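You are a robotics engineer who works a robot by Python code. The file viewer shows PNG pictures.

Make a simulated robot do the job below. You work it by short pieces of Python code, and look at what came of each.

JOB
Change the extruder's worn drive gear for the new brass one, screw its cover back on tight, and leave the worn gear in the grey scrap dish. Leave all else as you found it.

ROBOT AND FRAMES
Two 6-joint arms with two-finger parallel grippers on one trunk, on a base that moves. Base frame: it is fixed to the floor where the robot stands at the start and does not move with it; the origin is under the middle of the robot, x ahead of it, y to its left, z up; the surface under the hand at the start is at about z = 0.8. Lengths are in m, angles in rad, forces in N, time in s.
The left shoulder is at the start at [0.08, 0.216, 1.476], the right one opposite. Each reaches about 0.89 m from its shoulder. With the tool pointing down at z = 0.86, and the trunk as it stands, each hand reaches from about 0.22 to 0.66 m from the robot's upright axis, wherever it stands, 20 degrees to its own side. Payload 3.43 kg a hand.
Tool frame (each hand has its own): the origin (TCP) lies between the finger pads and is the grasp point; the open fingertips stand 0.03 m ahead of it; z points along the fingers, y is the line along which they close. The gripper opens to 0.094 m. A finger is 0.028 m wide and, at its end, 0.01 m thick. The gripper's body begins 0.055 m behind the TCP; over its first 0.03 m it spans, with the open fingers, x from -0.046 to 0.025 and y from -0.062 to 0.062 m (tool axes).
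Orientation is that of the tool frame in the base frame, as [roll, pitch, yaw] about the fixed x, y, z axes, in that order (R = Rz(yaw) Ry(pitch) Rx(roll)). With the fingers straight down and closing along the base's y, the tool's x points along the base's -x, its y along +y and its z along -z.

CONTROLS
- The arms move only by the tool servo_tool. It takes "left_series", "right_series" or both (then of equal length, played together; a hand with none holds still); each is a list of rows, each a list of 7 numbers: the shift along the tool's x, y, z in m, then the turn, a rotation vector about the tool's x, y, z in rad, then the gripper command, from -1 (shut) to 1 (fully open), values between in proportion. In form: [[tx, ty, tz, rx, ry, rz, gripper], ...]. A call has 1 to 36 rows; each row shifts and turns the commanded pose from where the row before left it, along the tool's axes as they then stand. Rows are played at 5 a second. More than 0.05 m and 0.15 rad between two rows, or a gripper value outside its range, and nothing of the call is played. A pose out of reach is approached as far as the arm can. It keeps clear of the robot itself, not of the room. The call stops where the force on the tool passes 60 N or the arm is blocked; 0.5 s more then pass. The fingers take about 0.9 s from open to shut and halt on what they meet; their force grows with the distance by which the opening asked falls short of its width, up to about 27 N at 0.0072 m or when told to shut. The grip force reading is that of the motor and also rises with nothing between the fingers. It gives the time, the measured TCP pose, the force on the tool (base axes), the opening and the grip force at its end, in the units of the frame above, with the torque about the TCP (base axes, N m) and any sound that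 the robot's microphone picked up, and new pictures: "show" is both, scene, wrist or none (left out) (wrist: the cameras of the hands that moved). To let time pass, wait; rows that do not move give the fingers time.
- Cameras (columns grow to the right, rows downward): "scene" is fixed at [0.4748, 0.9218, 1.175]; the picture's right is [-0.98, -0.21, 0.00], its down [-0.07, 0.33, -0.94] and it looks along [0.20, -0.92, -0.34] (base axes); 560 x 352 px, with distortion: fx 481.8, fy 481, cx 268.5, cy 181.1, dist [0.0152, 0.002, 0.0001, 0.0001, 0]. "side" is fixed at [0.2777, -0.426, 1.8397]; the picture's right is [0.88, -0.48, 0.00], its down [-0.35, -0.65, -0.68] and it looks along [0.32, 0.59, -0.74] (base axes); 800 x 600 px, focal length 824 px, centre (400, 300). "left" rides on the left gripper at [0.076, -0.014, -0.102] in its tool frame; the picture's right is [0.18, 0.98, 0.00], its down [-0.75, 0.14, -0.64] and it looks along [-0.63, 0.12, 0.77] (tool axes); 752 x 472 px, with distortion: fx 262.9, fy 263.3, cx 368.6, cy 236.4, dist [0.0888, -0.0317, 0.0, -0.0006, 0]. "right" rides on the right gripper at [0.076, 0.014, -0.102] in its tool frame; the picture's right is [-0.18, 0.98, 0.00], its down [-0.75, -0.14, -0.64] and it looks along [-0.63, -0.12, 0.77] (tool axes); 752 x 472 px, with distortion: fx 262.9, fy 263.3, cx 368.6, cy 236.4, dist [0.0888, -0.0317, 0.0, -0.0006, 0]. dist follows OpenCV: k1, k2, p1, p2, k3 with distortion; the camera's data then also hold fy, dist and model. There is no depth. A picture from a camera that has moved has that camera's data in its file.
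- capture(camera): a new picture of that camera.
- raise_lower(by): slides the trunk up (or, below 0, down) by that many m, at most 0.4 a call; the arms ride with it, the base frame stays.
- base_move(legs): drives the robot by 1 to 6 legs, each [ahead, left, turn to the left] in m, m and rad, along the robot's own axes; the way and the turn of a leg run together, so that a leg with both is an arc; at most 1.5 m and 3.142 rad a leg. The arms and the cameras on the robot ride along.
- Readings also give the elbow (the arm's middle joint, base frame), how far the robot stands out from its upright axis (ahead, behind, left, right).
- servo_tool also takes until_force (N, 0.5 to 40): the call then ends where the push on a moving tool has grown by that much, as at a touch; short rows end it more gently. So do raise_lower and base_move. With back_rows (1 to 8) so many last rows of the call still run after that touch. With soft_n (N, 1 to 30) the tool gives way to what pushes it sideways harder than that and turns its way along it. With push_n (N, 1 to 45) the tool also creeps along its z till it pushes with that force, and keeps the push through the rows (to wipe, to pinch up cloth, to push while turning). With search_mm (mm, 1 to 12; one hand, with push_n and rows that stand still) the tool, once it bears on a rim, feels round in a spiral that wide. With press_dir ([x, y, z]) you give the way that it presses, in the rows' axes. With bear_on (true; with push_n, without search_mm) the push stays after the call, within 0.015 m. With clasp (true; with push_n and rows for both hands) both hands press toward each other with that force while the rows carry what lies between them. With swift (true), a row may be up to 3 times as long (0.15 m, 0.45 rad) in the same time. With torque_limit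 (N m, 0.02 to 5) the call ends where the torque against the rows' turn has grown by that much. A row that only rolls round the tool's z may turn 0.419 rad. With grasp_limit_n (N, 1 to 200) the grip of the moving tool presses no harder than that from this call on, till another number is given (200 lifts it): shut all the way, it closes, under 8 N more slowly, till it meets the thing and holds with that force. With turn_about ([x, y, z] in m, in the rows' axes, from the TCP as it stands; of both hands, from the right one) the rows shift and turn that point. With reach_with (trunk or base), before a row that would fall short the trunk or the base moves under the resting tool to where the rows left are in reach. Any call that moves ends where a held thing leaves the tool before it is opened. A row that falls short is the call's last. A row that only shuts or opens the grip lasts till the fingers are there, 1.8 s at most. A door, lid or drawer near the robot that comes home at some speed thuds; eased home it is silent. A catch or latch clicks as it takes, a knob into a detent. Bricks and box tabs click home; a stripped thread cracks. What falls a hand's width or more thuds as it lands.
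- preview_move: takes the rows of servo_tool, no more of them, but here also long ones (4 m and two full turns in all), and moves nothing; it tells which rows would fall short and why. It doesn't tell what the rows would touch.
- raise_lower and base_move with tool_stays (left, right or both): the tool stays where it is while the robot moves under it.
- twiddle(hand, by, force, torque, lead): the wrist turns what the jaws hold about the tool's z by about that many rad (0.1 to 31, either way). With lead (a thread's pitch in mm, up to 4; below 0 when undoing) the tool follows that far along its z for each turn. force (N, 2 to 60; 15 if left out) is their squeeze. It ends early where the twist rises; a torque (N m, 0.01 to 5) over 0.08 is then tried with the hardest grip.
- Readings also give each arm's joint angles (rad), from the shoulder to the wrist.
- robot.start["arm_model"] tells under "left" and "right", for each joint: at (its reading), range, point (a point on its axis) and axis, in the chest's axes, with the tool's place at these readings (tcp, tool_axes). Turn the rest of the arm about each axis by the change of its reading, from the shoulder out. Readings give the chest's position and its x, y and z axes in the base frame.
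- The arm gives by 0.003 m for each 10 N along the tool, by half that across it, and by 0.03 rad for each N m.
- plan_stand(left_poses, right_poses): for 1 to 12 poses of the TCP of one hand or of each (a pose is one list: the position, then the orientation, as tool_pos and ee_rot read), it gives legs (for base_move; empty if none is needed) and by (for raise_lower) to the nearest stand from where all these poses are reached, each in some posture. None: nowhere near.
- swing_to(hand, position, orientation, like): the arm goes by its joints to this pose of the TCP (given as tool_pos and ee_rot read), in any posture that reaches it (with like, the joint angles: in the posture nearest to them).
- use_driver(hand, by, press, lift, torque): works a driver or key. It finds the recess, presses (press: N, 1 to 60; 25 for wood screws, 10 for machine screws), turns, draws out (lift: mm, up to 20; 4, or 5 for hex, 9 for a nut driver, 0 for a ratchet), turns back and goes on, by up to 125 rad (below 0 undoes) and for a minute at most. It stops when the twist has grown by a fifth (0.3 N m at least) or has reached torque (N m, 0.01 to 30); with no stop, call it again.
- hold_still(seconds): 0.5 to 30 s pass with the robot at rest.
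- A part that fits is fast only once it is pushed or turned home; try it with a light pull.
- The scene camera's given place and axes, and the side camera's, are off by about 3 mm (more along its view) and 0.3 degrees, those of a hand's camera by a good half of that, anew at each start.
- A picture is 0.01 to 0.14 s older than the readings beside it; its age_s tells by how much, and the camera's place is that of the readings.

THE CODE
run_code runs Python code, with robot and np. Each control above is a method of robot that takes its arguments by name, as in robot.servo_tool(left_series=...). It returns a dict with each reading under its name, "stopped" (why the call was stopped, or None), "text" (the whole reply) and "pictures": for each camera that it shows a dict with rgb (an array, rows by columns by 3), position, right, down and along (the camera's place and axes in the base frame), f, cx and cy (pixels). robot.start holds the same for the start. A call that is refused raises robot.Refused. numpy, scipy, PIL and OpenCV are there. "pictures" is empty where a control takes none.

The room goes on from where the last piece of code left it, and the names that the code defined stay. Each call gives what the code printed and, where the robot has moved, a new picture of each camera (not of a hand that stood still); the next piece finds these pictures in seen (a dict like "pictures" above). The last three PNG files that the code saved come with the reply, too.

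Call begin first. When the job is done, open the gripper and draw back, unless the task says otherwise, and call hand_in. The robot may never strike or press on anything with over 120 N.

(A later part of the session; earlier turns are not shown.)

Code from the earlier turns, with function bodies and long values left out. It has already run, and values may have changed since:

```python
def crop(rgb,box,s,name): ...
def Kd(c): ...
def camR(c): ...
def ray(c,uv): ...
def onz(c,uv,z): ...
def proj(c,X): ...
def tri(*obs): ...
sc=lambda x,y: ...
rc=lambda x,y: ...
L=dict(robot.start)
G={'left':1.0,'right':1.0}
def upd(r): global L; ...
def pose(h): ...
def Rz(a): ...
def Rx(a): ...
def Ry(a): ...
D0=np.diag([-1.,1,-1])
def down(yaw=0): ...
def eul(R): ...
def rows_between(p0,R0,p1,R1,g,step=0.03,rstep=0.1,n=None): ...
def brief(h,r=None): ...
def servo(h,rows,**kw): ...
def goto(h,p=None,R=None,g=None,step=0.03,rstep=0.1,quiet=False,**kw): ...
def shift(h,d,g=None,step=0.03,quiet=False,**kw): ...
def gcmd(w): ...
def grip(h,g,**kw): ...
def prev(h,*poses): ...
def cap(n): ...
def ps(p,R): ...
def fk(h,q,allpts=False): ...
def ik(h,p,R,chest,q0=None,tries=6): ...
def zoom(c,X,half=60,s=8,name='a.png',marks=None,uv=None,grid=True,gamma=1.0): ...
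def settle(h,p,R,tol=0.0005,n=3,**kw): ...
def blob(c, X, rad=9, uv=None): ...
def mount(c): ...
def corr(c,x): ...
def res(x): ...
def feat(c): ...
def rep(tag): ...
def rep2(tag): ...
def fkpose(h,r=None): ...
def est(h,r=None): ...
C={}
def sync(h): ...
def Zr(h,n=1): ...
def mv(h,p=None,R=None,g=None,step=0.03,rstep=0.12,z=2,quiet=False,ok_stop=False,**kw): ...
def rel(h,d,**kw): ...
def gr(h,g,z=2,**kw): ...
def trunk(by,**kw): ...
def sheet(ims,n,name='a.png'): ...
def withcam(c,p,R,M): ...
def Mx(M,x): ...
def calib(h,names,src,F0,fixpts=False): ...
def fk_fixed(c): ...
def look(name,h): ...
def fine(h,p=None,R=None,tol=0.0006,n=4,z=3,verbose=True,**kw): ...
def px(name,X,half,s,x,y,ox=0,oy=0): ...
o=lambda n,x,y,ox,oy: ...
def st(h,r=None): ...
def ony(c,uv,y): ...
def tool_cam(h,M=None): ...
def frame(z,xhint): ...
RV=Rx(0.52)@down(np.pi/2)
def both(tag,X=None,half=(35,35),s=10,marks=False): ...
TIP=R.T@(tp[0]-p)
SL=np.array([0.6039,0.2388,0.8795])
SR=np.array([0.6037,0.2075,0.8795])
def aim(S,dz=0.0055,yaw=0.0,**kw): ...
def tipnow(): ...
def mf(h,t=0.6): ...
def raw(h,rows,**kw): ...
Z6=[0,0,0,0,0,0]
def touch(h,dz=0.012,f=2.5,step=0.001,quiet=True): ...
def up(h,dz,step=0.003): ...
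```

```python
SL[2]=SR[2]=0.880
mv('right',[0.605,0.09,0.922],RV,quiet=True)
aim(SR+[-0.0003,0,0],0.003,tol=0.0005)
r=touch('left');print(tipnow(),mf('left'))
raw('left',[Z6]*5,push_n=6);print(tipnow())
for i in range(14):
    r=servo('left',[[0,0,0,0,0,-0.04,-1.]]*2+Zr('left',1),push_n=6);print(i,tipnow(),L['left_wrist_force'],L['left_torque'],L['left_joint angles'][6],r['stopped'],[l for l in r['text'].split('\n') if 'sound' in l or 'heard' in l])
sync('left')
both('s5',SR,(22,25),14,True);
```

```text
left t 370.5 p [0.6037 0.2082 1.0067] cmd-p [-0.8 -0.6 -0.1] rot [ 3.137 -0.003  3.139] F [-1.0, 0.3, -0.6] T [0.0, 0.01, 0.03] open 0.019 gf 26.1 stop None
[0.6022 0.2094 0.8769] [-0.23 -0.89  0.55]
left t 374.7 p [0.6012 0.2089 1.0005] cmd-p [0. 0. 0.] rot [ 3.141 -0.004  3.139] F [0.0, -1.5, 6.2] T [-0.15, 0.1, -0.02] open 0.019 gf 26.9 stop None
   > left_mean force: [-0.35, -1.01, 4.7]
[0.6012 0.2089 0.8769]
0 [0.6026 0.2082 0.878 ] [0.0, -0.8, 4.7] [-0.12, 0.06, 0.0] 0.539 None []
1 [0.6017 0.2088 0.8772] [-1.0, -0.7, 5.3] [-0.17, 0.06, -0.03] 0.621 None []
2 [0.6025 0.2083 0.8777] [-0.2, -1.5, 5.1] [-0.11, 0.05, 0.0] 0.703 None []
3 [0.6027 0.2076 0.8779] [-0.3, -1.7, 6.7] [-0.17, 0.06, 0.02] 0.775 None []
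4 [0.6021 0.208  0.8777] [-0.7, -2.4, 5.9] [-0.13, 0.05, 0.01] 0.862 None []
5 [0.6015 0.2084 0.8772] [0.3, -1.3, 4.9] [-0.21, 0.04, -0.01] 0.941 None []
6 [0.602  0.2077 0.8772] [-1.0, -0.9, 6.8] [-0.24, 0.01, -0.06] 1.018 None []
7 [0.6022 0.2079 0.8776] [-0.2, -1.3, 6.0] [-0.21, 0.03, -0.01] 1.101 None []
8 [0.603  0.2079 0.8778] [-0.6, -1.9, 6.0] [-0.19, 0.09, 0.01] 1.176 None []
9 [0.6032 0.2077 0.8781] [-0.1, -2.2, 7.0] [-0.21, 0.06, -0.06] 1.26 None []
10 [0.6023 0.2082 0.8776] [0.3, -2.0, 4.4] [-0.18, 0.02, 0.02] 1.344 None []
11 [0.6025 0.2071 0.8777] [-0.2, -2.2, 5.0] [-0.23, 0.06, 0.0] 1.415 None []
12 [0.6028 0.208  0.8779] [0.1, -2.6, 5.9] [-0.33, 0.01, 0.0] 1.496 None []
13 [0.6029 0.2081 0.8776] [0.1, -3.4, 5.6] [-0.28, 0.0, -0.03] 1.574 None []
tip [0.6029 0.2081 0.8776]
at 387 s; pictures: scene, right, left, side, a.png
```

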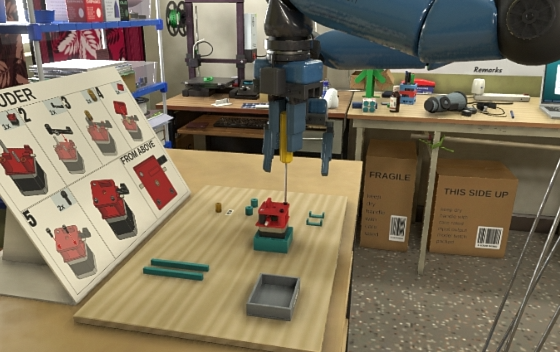

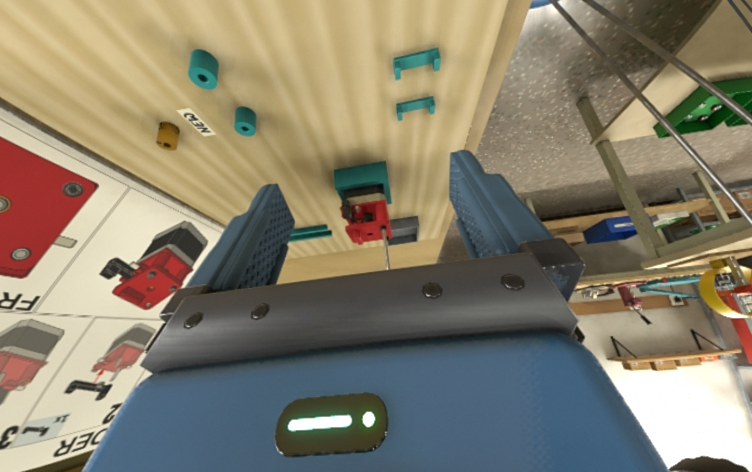

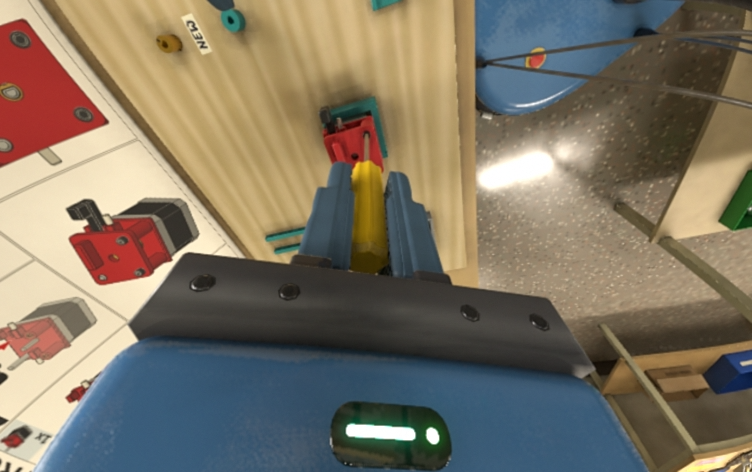

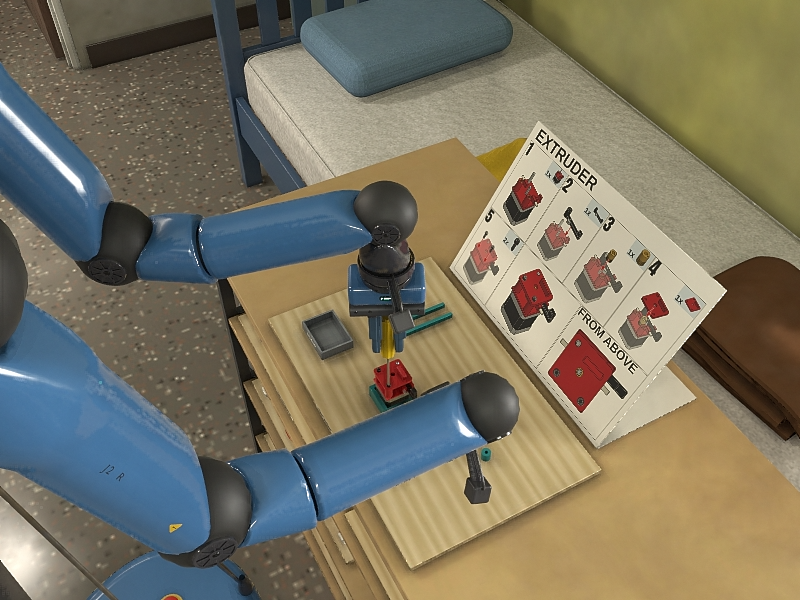

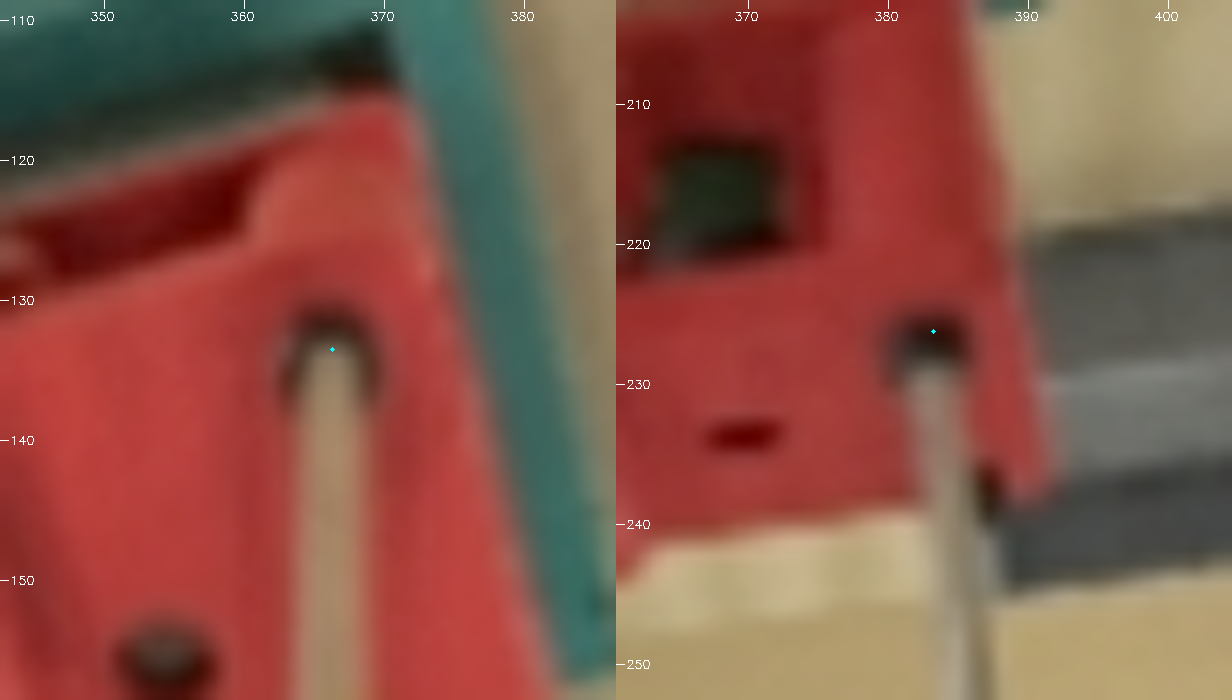

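```python
for i in range(22):
    r=servo('left',[[0,0,0,0,0,0.04,-1.]]*2+Zr('left',1),push_n=10);print(i,tipnow(),L['left_wrist_force'],L['left_torque'],L['left_joint angles'][6],r['stopped'])
    if abs(L['left_torque'][2])>0.2: break
sync('left');print(r['text'])
```

```text
0 [0.6028 0.2078 0.8776] [-0.6, -1.0, 9.0] [-0.15, 0.08, -0.02] 1.501 None
1 [0.6015 0.2078 0.877 ] [-1.3, -2.1, 10.1] [-0.26, 0.07, 0.02] 1.419 None
2 [0.6025 0.2079 0.8777] [-0.6, -1.9, 8.6] [-0.24, 0.03, 0.02] 1.346 None
3 [0.6028 0.2072 0.8779] [-0.4, -0.4, 8.9] [-0.19, 0.09, 0.01] 1.262 None
4 [0.6029 0.2079 0.8779] [-1.1, -0.8, 10.3] [-0.13, 0.11, 0.0] 1.183 None
5 [0.6021 0.2087 0.8772] [-0.4, -1.4, 11.9] [-0.19, 0.07, -0.01] 1.101 None
6 [0.6007 0.2078 0.8768] [-0.7, -1.6, 9.9] [-0.13, 0.09, 0.01] 1.025 None
7 [0.6016 0.2073 0.8777] [-0.3, -1.3, 10.5] [-0.12, 0.11, 0.0] 0.942 None
8 [0.6018 0.2072 0.8777] [-1.4, -2.2, 11.5] [-0.15, 0.06, 0.02] 0.862 None
9 [0.6011 0.2076 0.8771] [-1.0, -1.3, 8.5] [-0.15, 0.06, 0.0] 0.785 None
10 [0.6011 0.2075 0.8771] [0.3, -0.1, 8.7] [-0.13, 0.12, 0.0] 0.7 None
11 [0.6009 0.2077 0.877 ] [-0.4, -0.5, 10.1] [-0.08, 0.14, -0.02] 0.62 None
12 [0.6014 0.208  0.8771] [-0.2, -1.8, 8.0] [-0.09, 0.06, 0.03] 0.545 None
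13 [0.6012 0.2082 0.8771] [-1.0, 0.3, 8.9] [-0.05, 0.12, 0.01] 0.463 None
14 [0.6012 0.2084 0.8771] [-0.3, -0.1, 9.6] [-0.11, 0.13, -0.01] 0.379 None
15 [0.6003 0.2085 0.8763] [-1.0, -0.5, 11.1] [-0.02, 0.14, 0.02] 0.298 None
16 [0.6018 0.2087 0.8773] [-1.2, -0.6, 9.5] [-0.09, 0.08, -0.01] 0.22 None
17 [0.6014 0.209  0.8768] [-0.9, -0.2, 8.8] [-0.07, 0.09, 0.03] 0.143 None
18 [0.6011 0.2089 0.8769] [-1.1, -0.8, 10.0] [-0.13, 0.1, 0.02] 0.059 None
19 [0.6014 0.2081 0.877 ] [-0.6, 0.1, 9.7] [-0.01, 0.09, 0.06] -0.016 None
20 [0.6017 0.209  0.877 ] [-0.6, -0.1, 9.5] [-0.07, 0.1, 0.01] -0.099 None
21 [0.6018 0.2089 0.8772] [-0.8, 0.6, 9.3] [-0.04, 0.1, 0.02] -0.175 None
t: 406.9
left_tool_pos: [0.6028, 0.209, 1.0019]
left_ee_rot: [3.14, -0.004, 2.501]
left_wrist_force: [-0.8, 0.6, 9.3]
left_torque: [-0.04, 0.1, 0.02]
left_opening: 0.019
left_gripper_force: 26.3
left_joint angles: [-0.464, 0.305, 0.0, 1.497, -0.002, -1.808, -0.175]
left_elbow: [0.3209, 0.3525, 1.1716]
right_tool_pos: [0.6045, 0.0889, 0.9236]
right_ee_rot: [3.14, 0.522, -1.567]
right_wrist_force: [0.3, -0.6, -1.3]
right_torque: [-0.04, 0.03, 0.03]
right_opening: 0.0935
right_gripper_force: 0.0
right_joint angles: [-0.009, 0.175, 0.0, 1.349, 0.522, -1.531, -1.59]
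right_elbow: [0.289, -0.0165, 1.1516]
left joints allow a turn about the tool's z of: [2.793, -3.142]
trunk travel left (down, up): [-0.835, 0.005]
robot x, y, heading: [0.1112, 0.1994, 0.001]
stands out: [0.555, 0.411, 0.36, 0.36]
chest position: [0.1096, 0.1997, 1.5029]
chest axes: [[1.0, -0.0016, 0.0009], [0.0016, 1.0, 0.0], [-0.0009, 0.0, 1.0]]
at 407 s; pictures: scene, left, side
```

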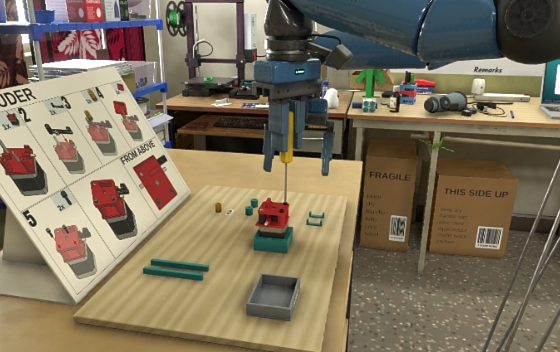

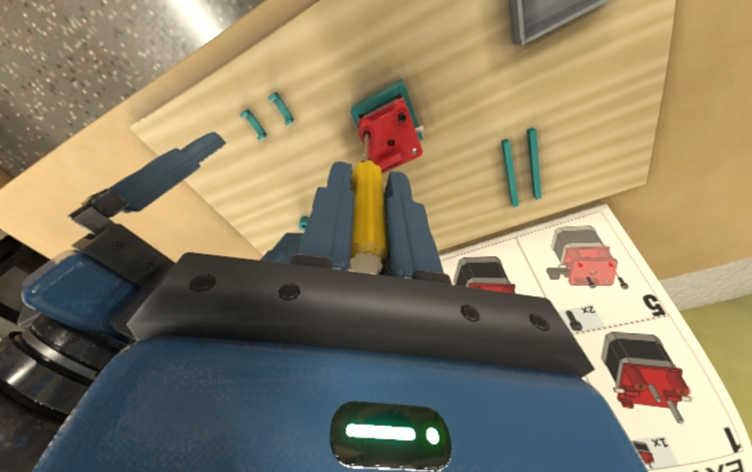

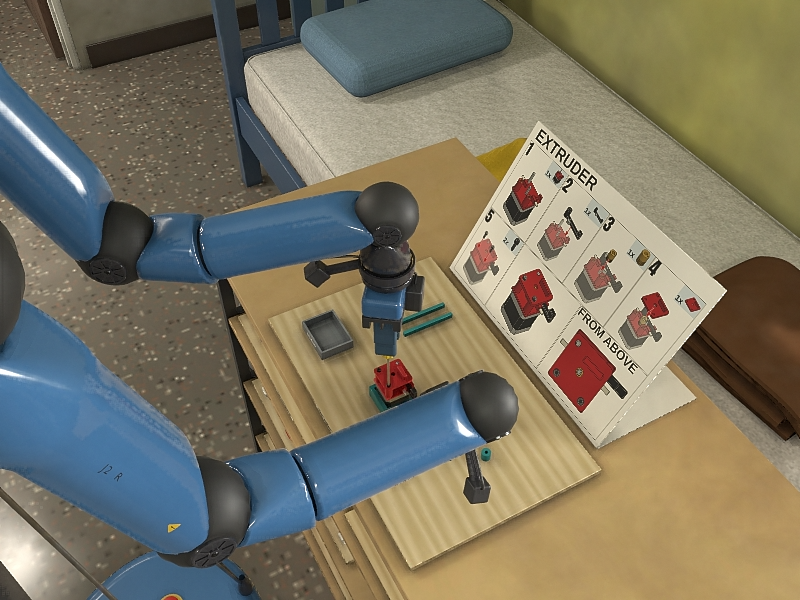

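```python
for i in range(16):
    r=servo('left',[[0,0,0,0,0,0.08,-1.]]*2+Zr('left',1),push_n=10);print(i,tipnow(),L['left_wrist_force'],L['left_torque'],L['left_joint angles'][6],r['stopped'])
    if abs(L['left_torque'][2])>0.12: break
sync('left')
both('s6',SR,(22,25),14,True);
```

```text
0 [0.6033 0.2088 0.876 ] [-0.7, 1.1, 9.1] [0.05, 0.09, 0.02] -0.335 None
1 [0.6038 0.2088 0.8765] [-0.6, 0.9, 9.5] [0.14, 0.04, 0.01] -0.494 None
2 [0.6023 0.2088 0.8755] [0.5, 0.3, 9.2] [0.01, 0.05, 0.0] -0.651 None
3 [0.6032 0.209  0.8757] [0.4, 1.0, 8.3] [0.19, 0.01, 0.04] -0.812 None
4 [0.6031 0.2089 0.8756] [0.0, -0.4, 9.3] [0.08, 0.02, -0.04] -0.976 None
5 [0.6031 0.2093 0.8757] [1.2, 1.1, 9.5] [0.15, -0.14, 0.02] -1.133 None
6 [0.603  0.2092 0.8756] [0.9, 0.6, 9.4] [0.05, -0.12, 0.02] -1.293 None
7 [0.6038 0.209  0.8763] [1.4, -1.0, 7.3] [-0.06, -0.11, 0.0] -1.456 None
8 [0.6035 0.2089 0.876 ] [1.6, 0.2, 10.1] [0.06, -0.14, 0.01] -1.616 None
9 [0.6037 0.209  0.8756] [0.8, -0.5, 9.3] [0.0, -0.07, 0.01] -1.777 None
10 [0.6038 0.2086 0.876 ] [1.4, -0.9, 8.5] [-0.09, -0.11, 0.01] -1.937 None
11 [0.6032 0.2087 0.8757] [1.3, 0.3, 9.5] [0.09, -0.16, 0.03] -2.093 None
12 [0.6044 0.2086 0.8763] [1.1, 0.1, 8.2] [0.02, -0.14, -0.02] -2.255 None
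13 [0.6044 0.2087 0.876 ] [0.8, 0.0, 9.0] [-0.03, -0.14, 0.07] -2.412 None
14 [0.6037 0.2085 0.8754] [1.5, -1.0, 8.8] [-0.07, -0.16, 0.03] -2.571 None
15 [0.6044 0.2075 0.8763] [1.6, -1.0, 9.4] [-0.15, -0.16, -0.02] -2.735 None
tip [0.6044 0.2075 0.8763]
at 421 s; pictures: scene, left, side, a.png
```

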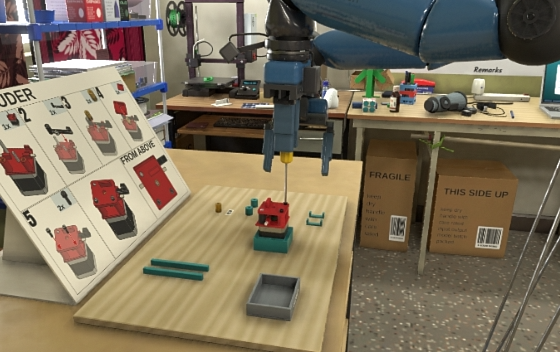

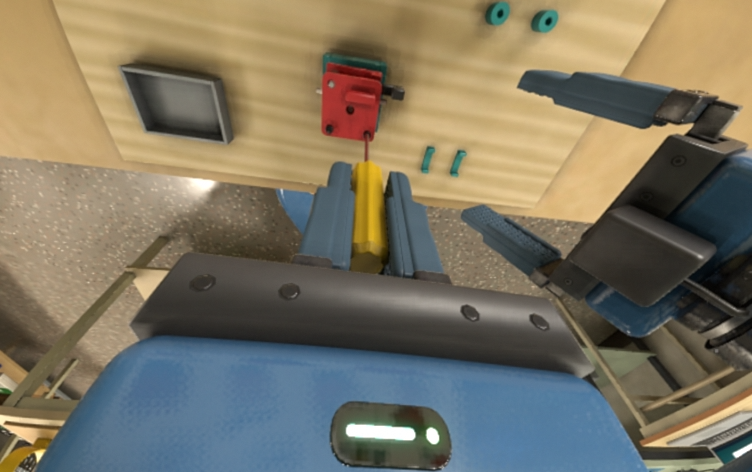

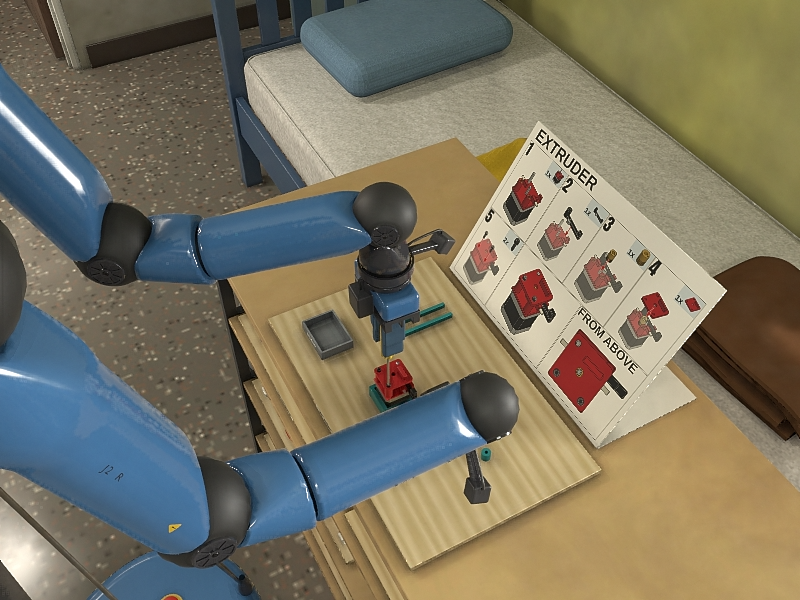

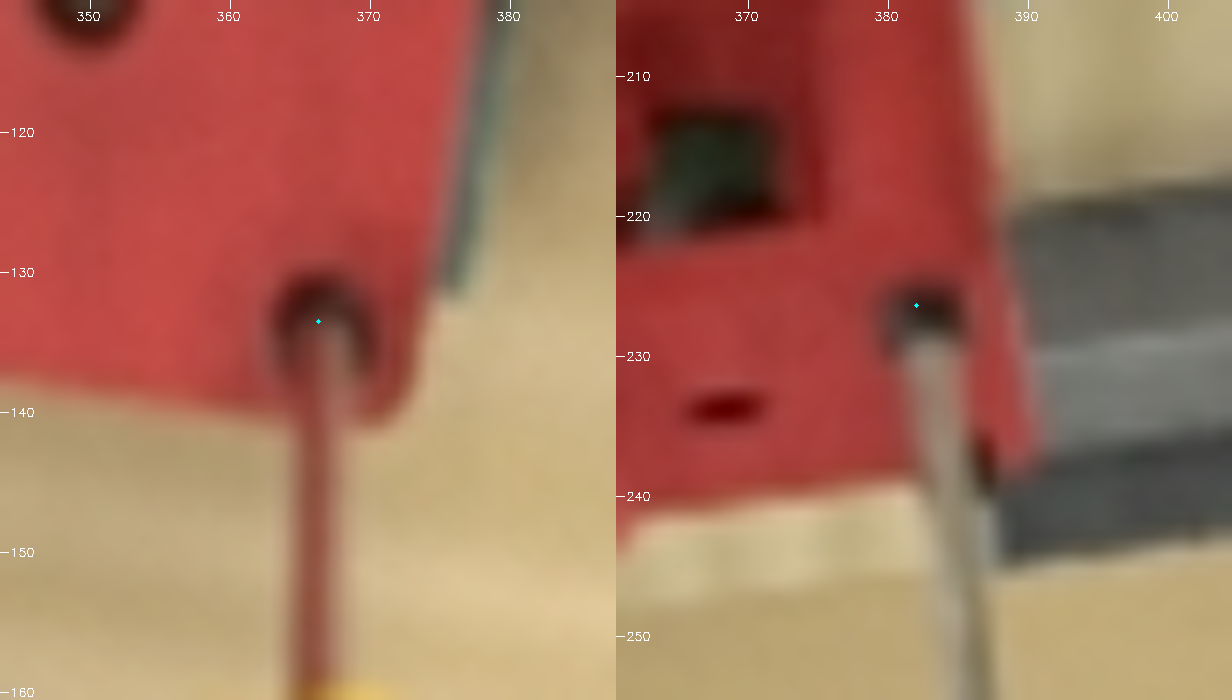

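```python
def j6(h='left'): return L[h+'_joint angles'][6]
def yawof(h):
    R=C[h][1]@D0.T;return np.arctan2(R[1,0],R[0,0])
def spin(ang,push=None,rate=0.3,about=True,tail=2,**kw):
    # roll about the tool's z (positive = clockwise seen from above), about the driver's tip
    n=int(np.ceil(abs(ang)/rate));rows=[[0,0,0,0,0,ang/n,float(G['left'])] for _ in range(n)]+Zr('left',tail)
    if push: kw['push_n']=push
    r=servo('left',rows,**kw);sync('left');return r
def aim2(S,dz,tol=0.0006):
    R=down(yawof('left'));fine('left',S+[0,0,dz]-R@TIP,R,tol=tol,verbose=False,z=2)
def insert(S,verbose=True):
    aim2(S,0.003)
    r=touch('left',0.010,f=2.5);t=tipnow()
    if verbose: print(' touch',t,bool(r['stopped']),L['left_wrist_force'])
    return t
r=spin(-5.4,push=6);print(j6(),tipnow(),L['left_wrist_force'],L['left_torque'],r['stopped'])
for k in range(3):
    up('left',0.011);print(' up',tipnow(),L['left_wrist_force'])
    spin(5*np.pi/3,rate=0.4)
    insert(SR+[0,0,0.0004*k])
    r=spin(-5*np.pi/3,push=6);print(k,j6(),tipnow(),L['left_wrist_force'],L['left_torque'],r['stopped'])
up('left',0.013)
both('s7',SR,(22,25),14,True);
```

```text
2.663 [0.6043 0.2082 0.8782] [2.1, -0.8, 6.1] [-0.24, -0.17, -0.03] None
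 up [0.6017 0.2105 0.8801] [1.4, 0.4, -13.3]
 touch [0.6054 0.2084 0.8798] True [-0.4, 0.4, 0.6]
0 2.662 [0.6076 0.2098 0.875 ] [1.9, 0.5, 5.8] [0.16, -0.19, 0.0] None
 up [0.6054 0.2087 0.8845] [-0.3, 0.0, -0.6]
 touch [0.6037 0.2072 0.8794] True [0.1, 0.8, 0.3]
1 2.669 [0.6074 0.2077 0.8754] [2.7, 0.5, 6.5] [0.06, -0.35, -0.03] None
 up [0.6032 0.208  0.8834] [-0.2, -1.2, 0.0]
 touch [0.6032 0.2073 0.8786] True [-0.7, -0.1, 0.5]
2 2.676 [0.6068 0.2066 0.8756] [3.1, -0.5, 7.2] [-0.02, -0.36, -0.02] None
tip [0.6036 0.2077 0.8849]
at 468 s; pictures: scene, left, side, a.png
```

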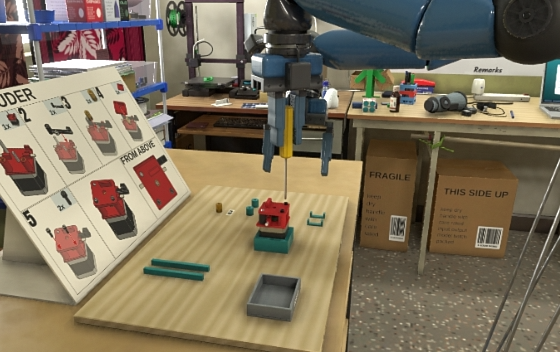

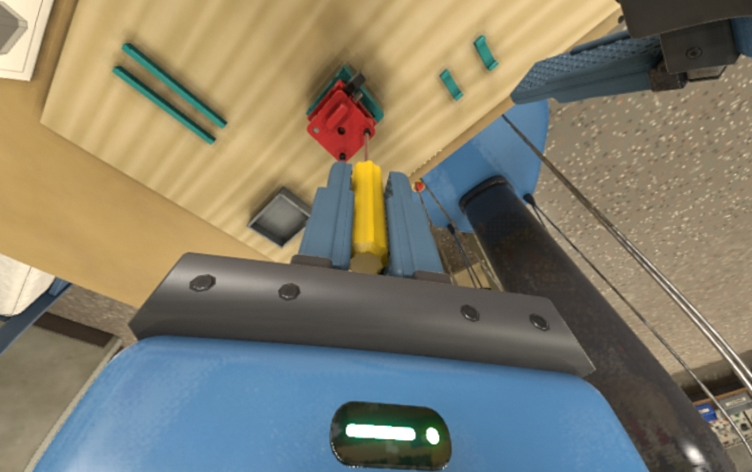

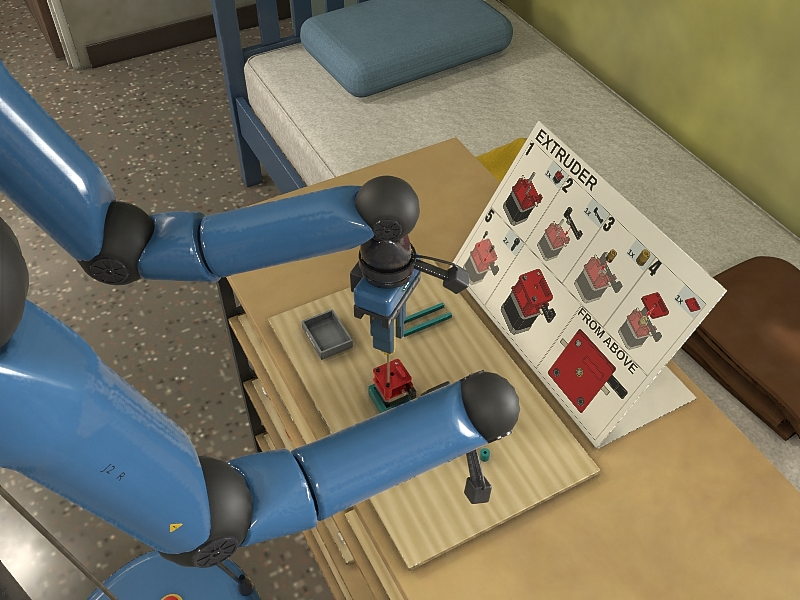

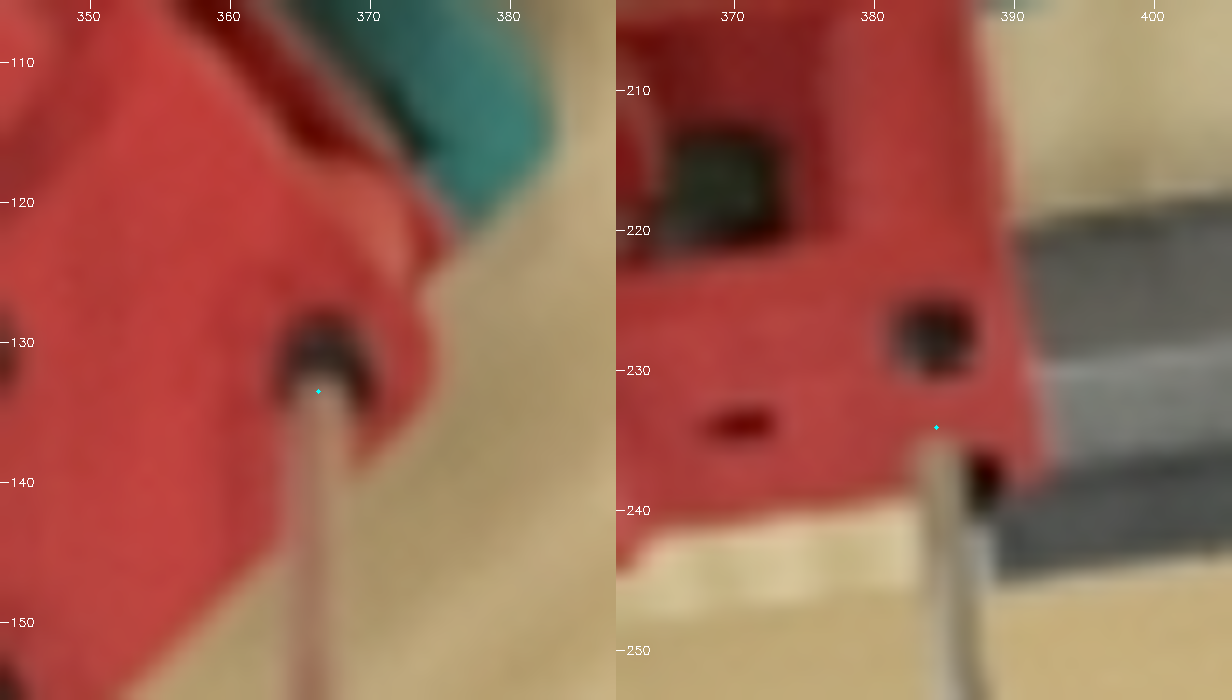

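```python
up('left',0.008)
ims=[]
for i,yw in enumerate((1.57,0.0,-1.57)):
    R=down(yw);fine('left',SR+[0,0,0.012]-R@TIP,R,verbose=False,n=1)
    a=look('t%dl'%i,'left');b=look('t%dr'%i,'right');p,R=est('left');tp=p+R@TIP;a['lp']=(p,R)
    print(tp,proj(a,tp),proj(b,tp))
    ims+=[zoom(a,tp,(15,18),12,None,marks=[tp]),zoom(b,tp,(15,18),12,None,marks=[tp])]
sheet(ims[0::2]+ims[1::2],3)
```

```text
[0.6032 0.2074 0.8927] [366.2809 133.4504] [385.7132 241.582 ]
[0.6034 0.2074 0.8921] [366.2809 133.4504] [385.485  240.9697]
[0.6029 0.2072 0.8921] [366.2809 133.4504] [385.9185 240.8385]
at 481 s; pictures: scene, left, side, a.png
```

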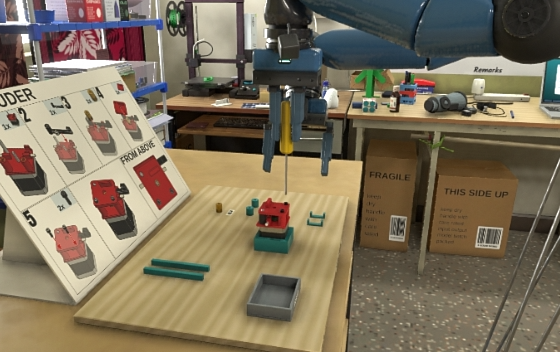

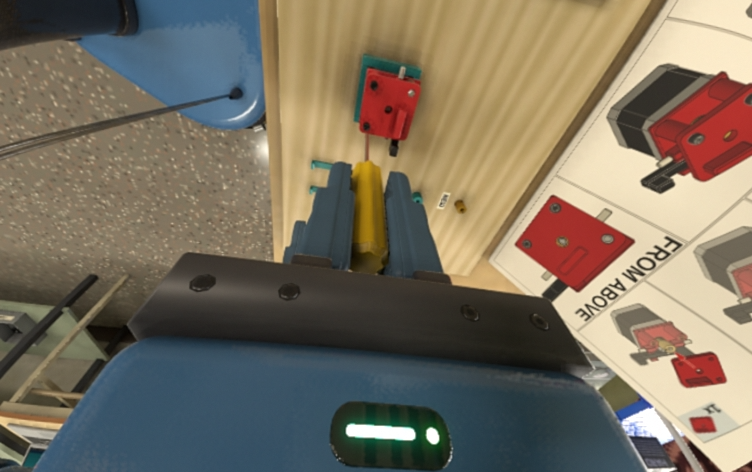

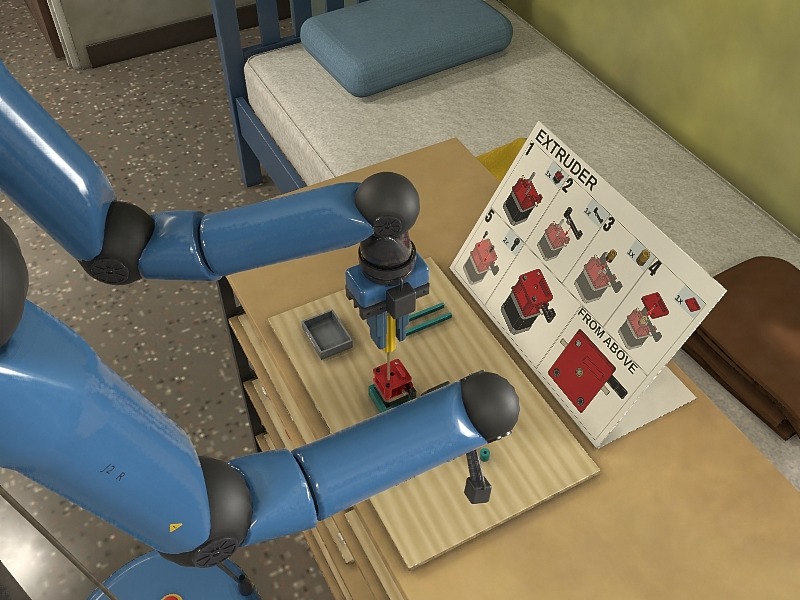

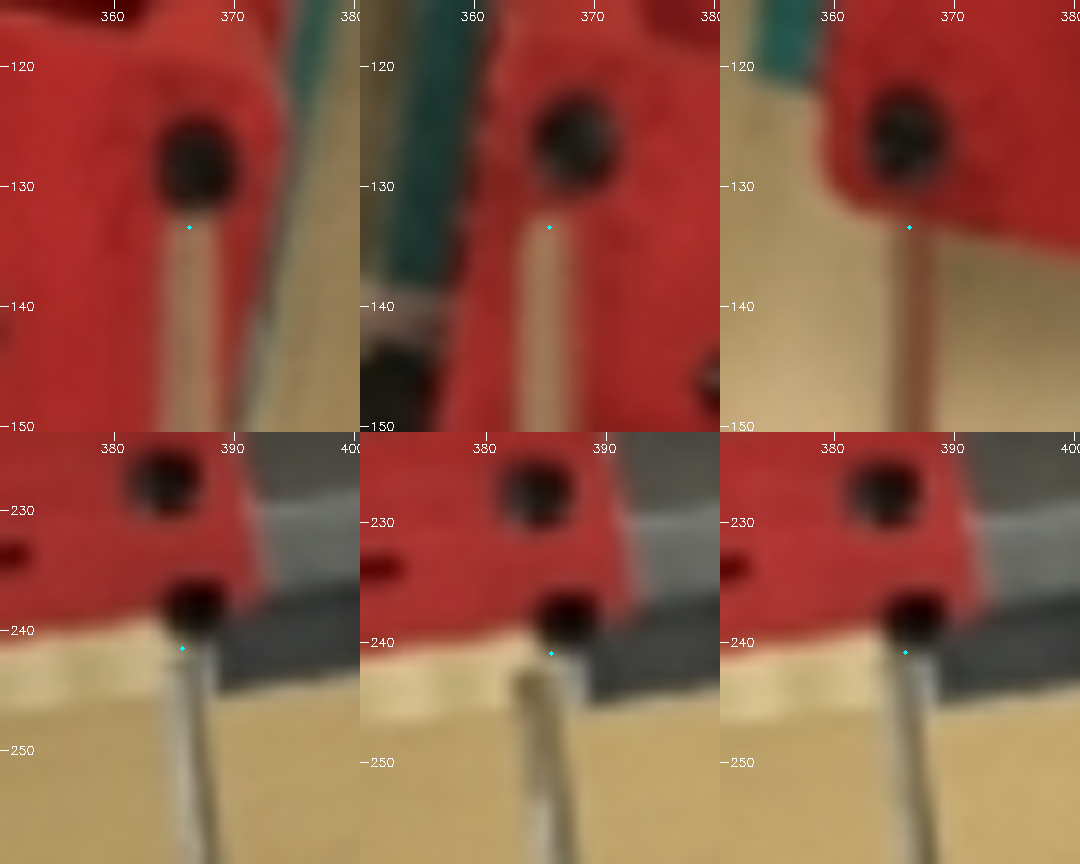

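```python
R=down(0);fine('left',SR+[0.0006,0.0,0.005]-R@TIP,R)
both('s8',SR,(22,25),14,True)
r=upd(robot.use_driver(hand='left',by=-25,press=10,lift=5));sync('left');st('left',r);print(L['left_joint angles'],tipnow())
import shutil;shutil.copy('a.png','b.png')
both('s9',SR,(22,25),14,True);
```

```text
left t 485.0 p [0.6043 0.2071 1.0086] cmd-p [-0.5  0.5  0.1] rot [-3.141  0.002  3.138] F [-0.7, 0.4, -0.9] T [0.0, 0.0, 0.02] open 0.019 gf 26.6 stop None
tip [0.605  0.2069 0.8849]
left t 551.8 p [0.6015 0.2085 1.0064] cmd-p [0. 0. 0.] rot [-3.131 -0.002 -1.177] F [-0.4, -0.8, -0.2] T [-0.05, 0.02, 0.04] open 0.019 gf 26.6 stop None
   > turned: -1.239
[-0.469, 0.291, 0.0, 1.538, -0.007, -1.82, 2.433] [0.6027 0.2092 0.8828]
tip [0.6027 0.2092 0.8828]
at 552 s; pictures: scene, left, side, b.png, a.png
```

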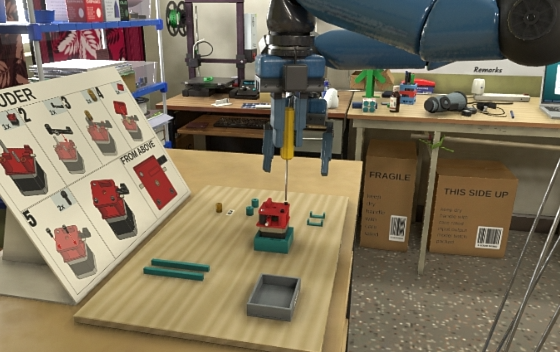

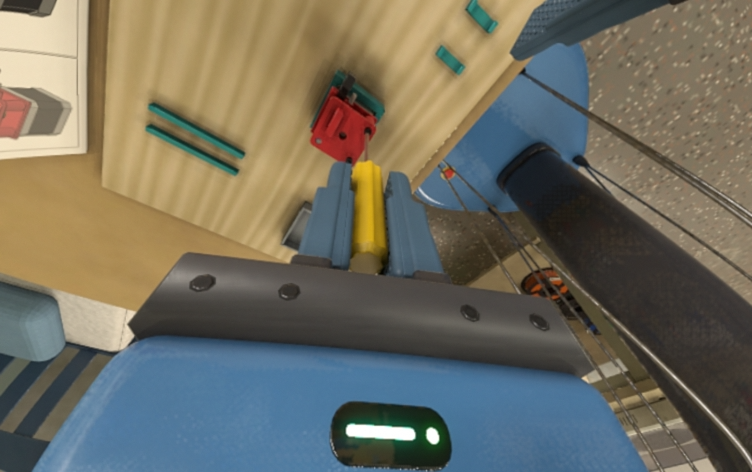

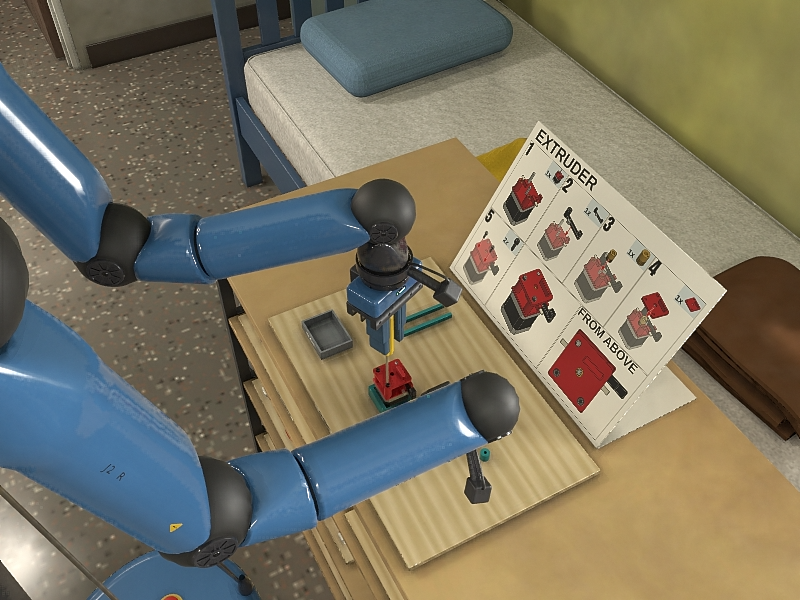

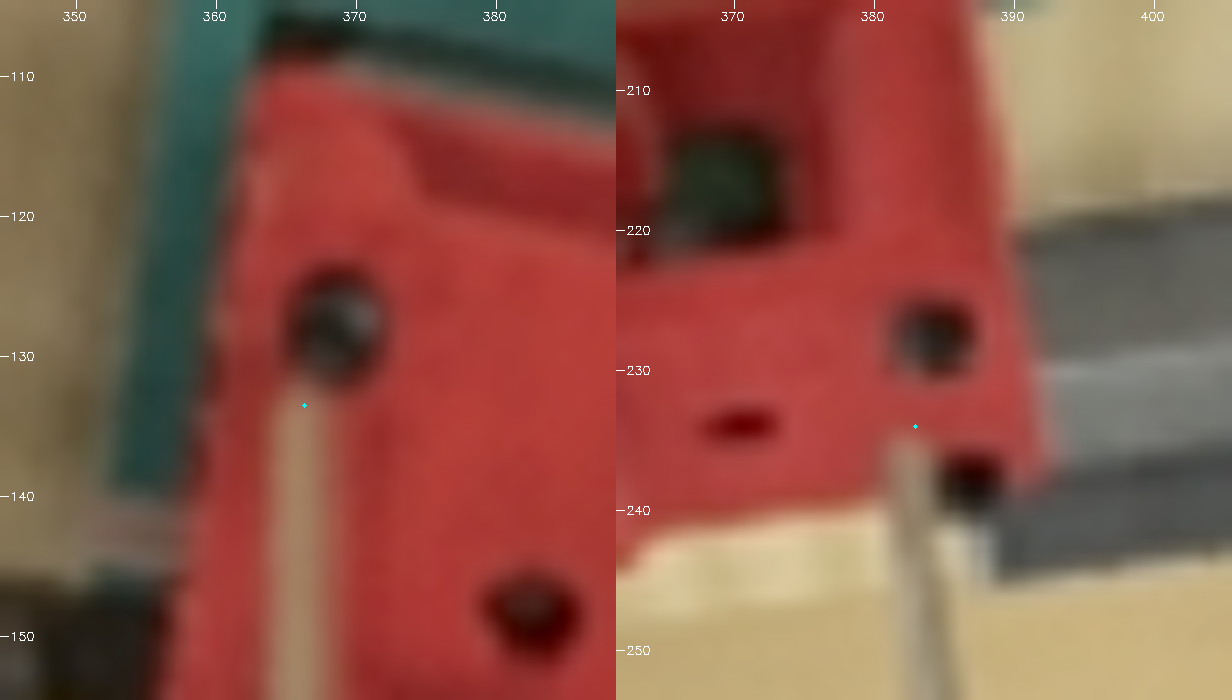

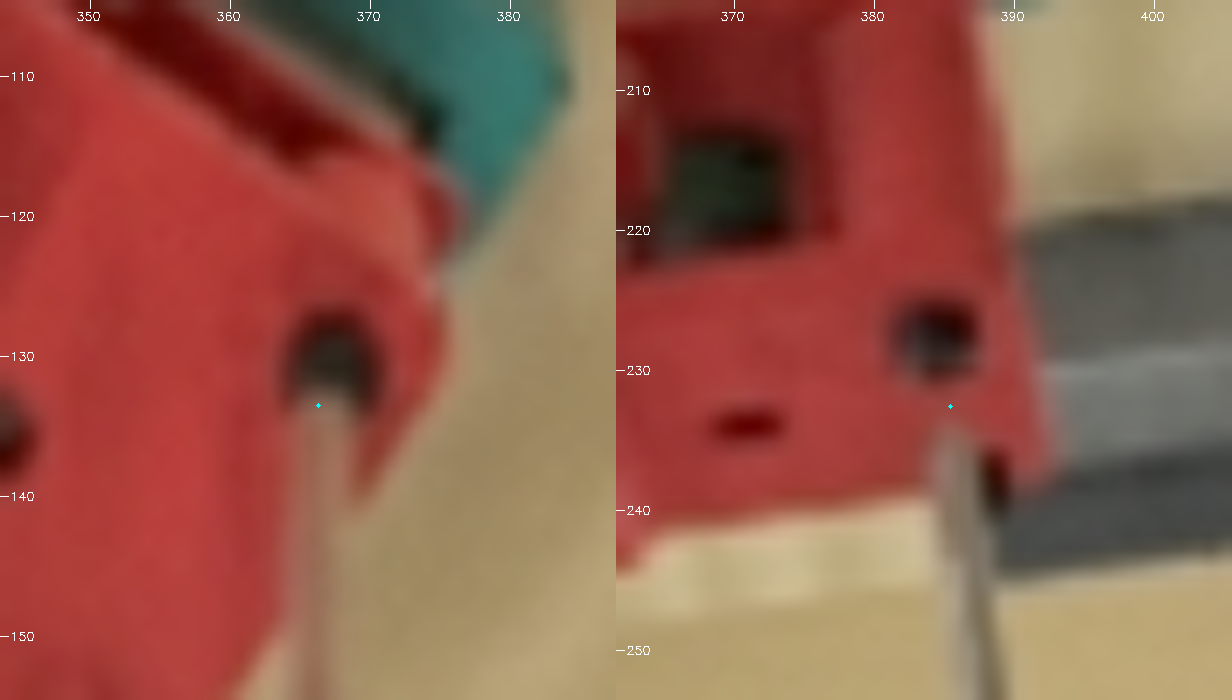

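```python
r=upd(robot.use_driver(hand='left',by=-40,press=10,lift=5));sync('left');st('left',r);print(L['left_joint angles'],tipnow())
both('s10',SR,(22,25),14,True);
```

```text
left t 603.8 p [0.6014 0.2091 1.0086] cmd-p [0. 0. 0.] rot [-3.139 -0.004 -1.377] F [0.1, 0.2, -0.8] T [-0.05, -0.01, 0.03] open 0.019 gf 26.8 stop None
   > turned: -17.244
[-0.464, 0.295, 0.0, 1.538, 0.002, -1.829, 2.231] [0.6017 0.2091 0.885 ]
tip [0.6017 0.2091 0.885 ]
at 604 s; pictures: scene, left, side, a.png
```

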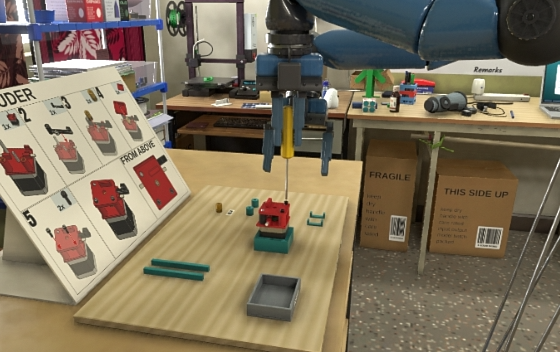

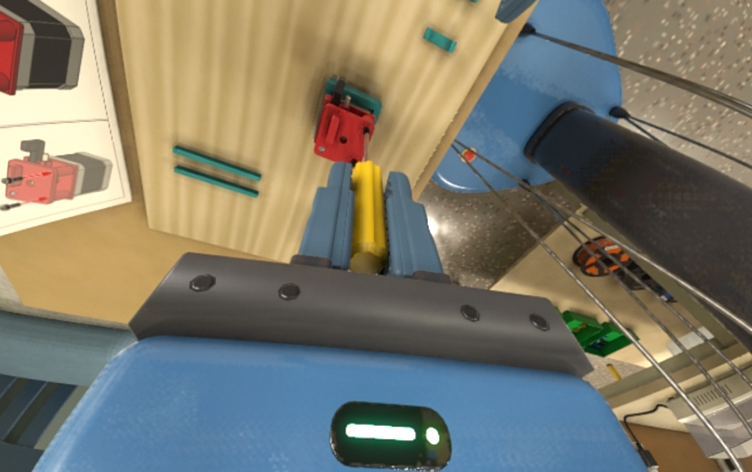

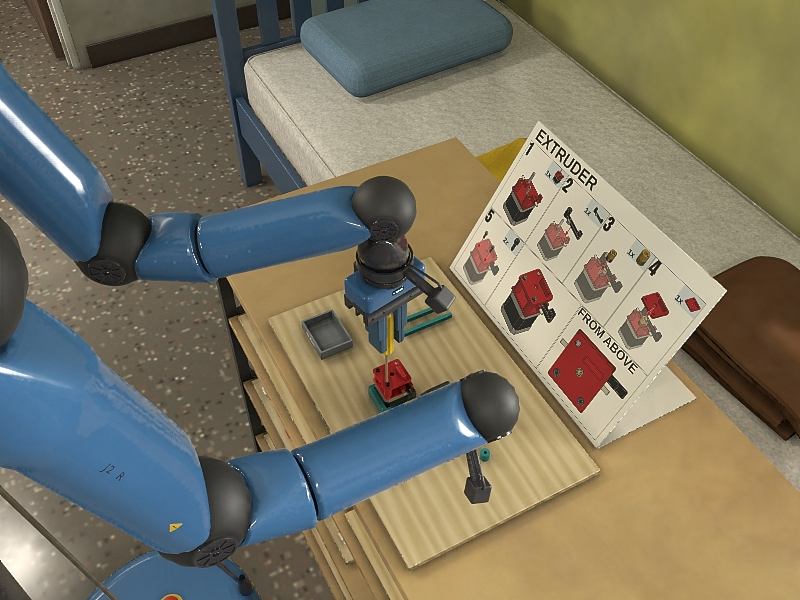

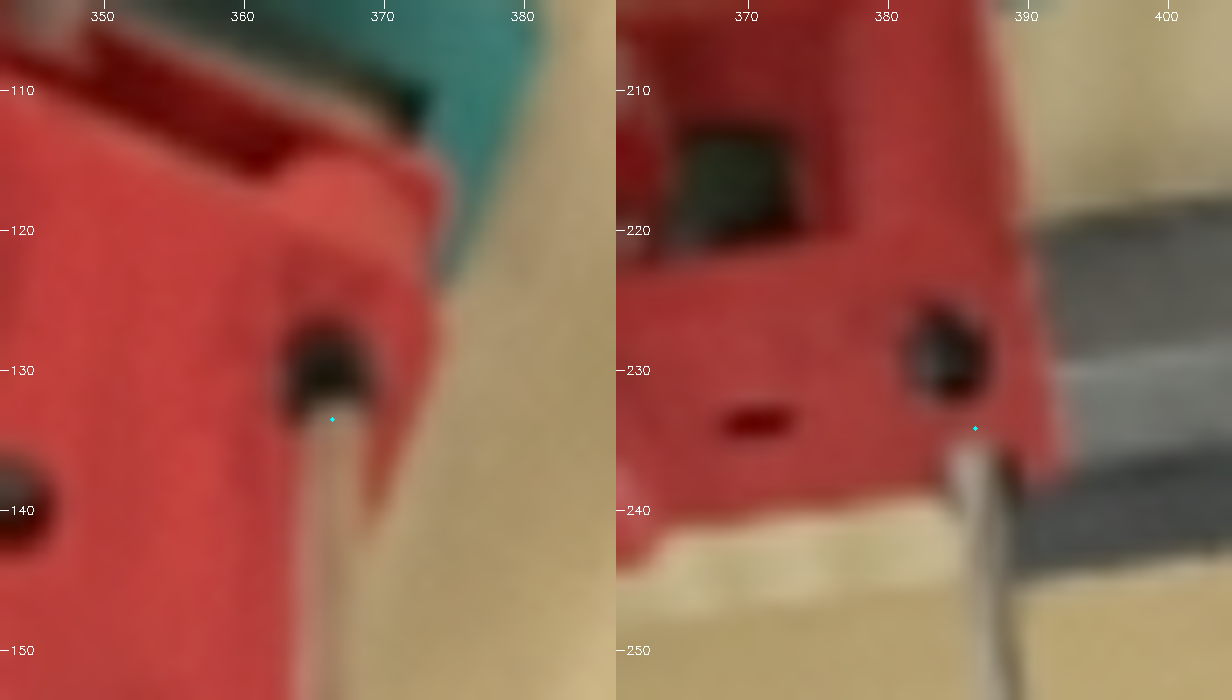

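```python
def upright():
    t=tipnow();R=down(yawof('left'));sync('left')
    lean=np.arccos(-est('left')[1][2,2])
    if lean>0.012: mv('left',t-R@TIP,R,quiet=True)
    return lean
TURN={'R':-18.5,'L':0}
def drive(k,by,press=10,lift=5,**kw):
    lean=upright()
    r=upd(robot.use_driver(hand='left',by=by,press=press,lift=lift,**kw));sync('left')
    TURN[k]+=r.get('turned',0) or 0
    extra=[ln for ln in r['text'].split('\n') if ln.split(':')[0] not in robot.start and 'joints allow' not in ln]
    print('lean %.3f'%lean,'t',L['t'],'tip',tipnow(),'total',round(TURN[k],1),'stop',r['stopped'],extra,L['left_wrist_force'],L['left_torque'])
    return r
ims=[]
for i in range(2):
    r=drive('R',-40)
    b=look('u','right');ims.append(zoom(b,SR,(22,25),14,None,gamma=.8))
    if r['stopped']: break
sheet(ims,2)
```

```text
lean 0.005 t 655.8 tip [0.6013 0.2091 0.8854] total -31.2 stop None ['turned: -12.671'] [-0.5, -0.1, -1.0] [-0.03, -0.01, 0.0]
lean 0.006 t 708.9 tip [0.6018 0.2079 0.8874] total -47.1 stop None ['turned: -15.917'] [-0.3, -0.5, -0.7] [-0.01, -0.01, -0.02]
at 709 s; pictures: scene, left, side, a.png
```

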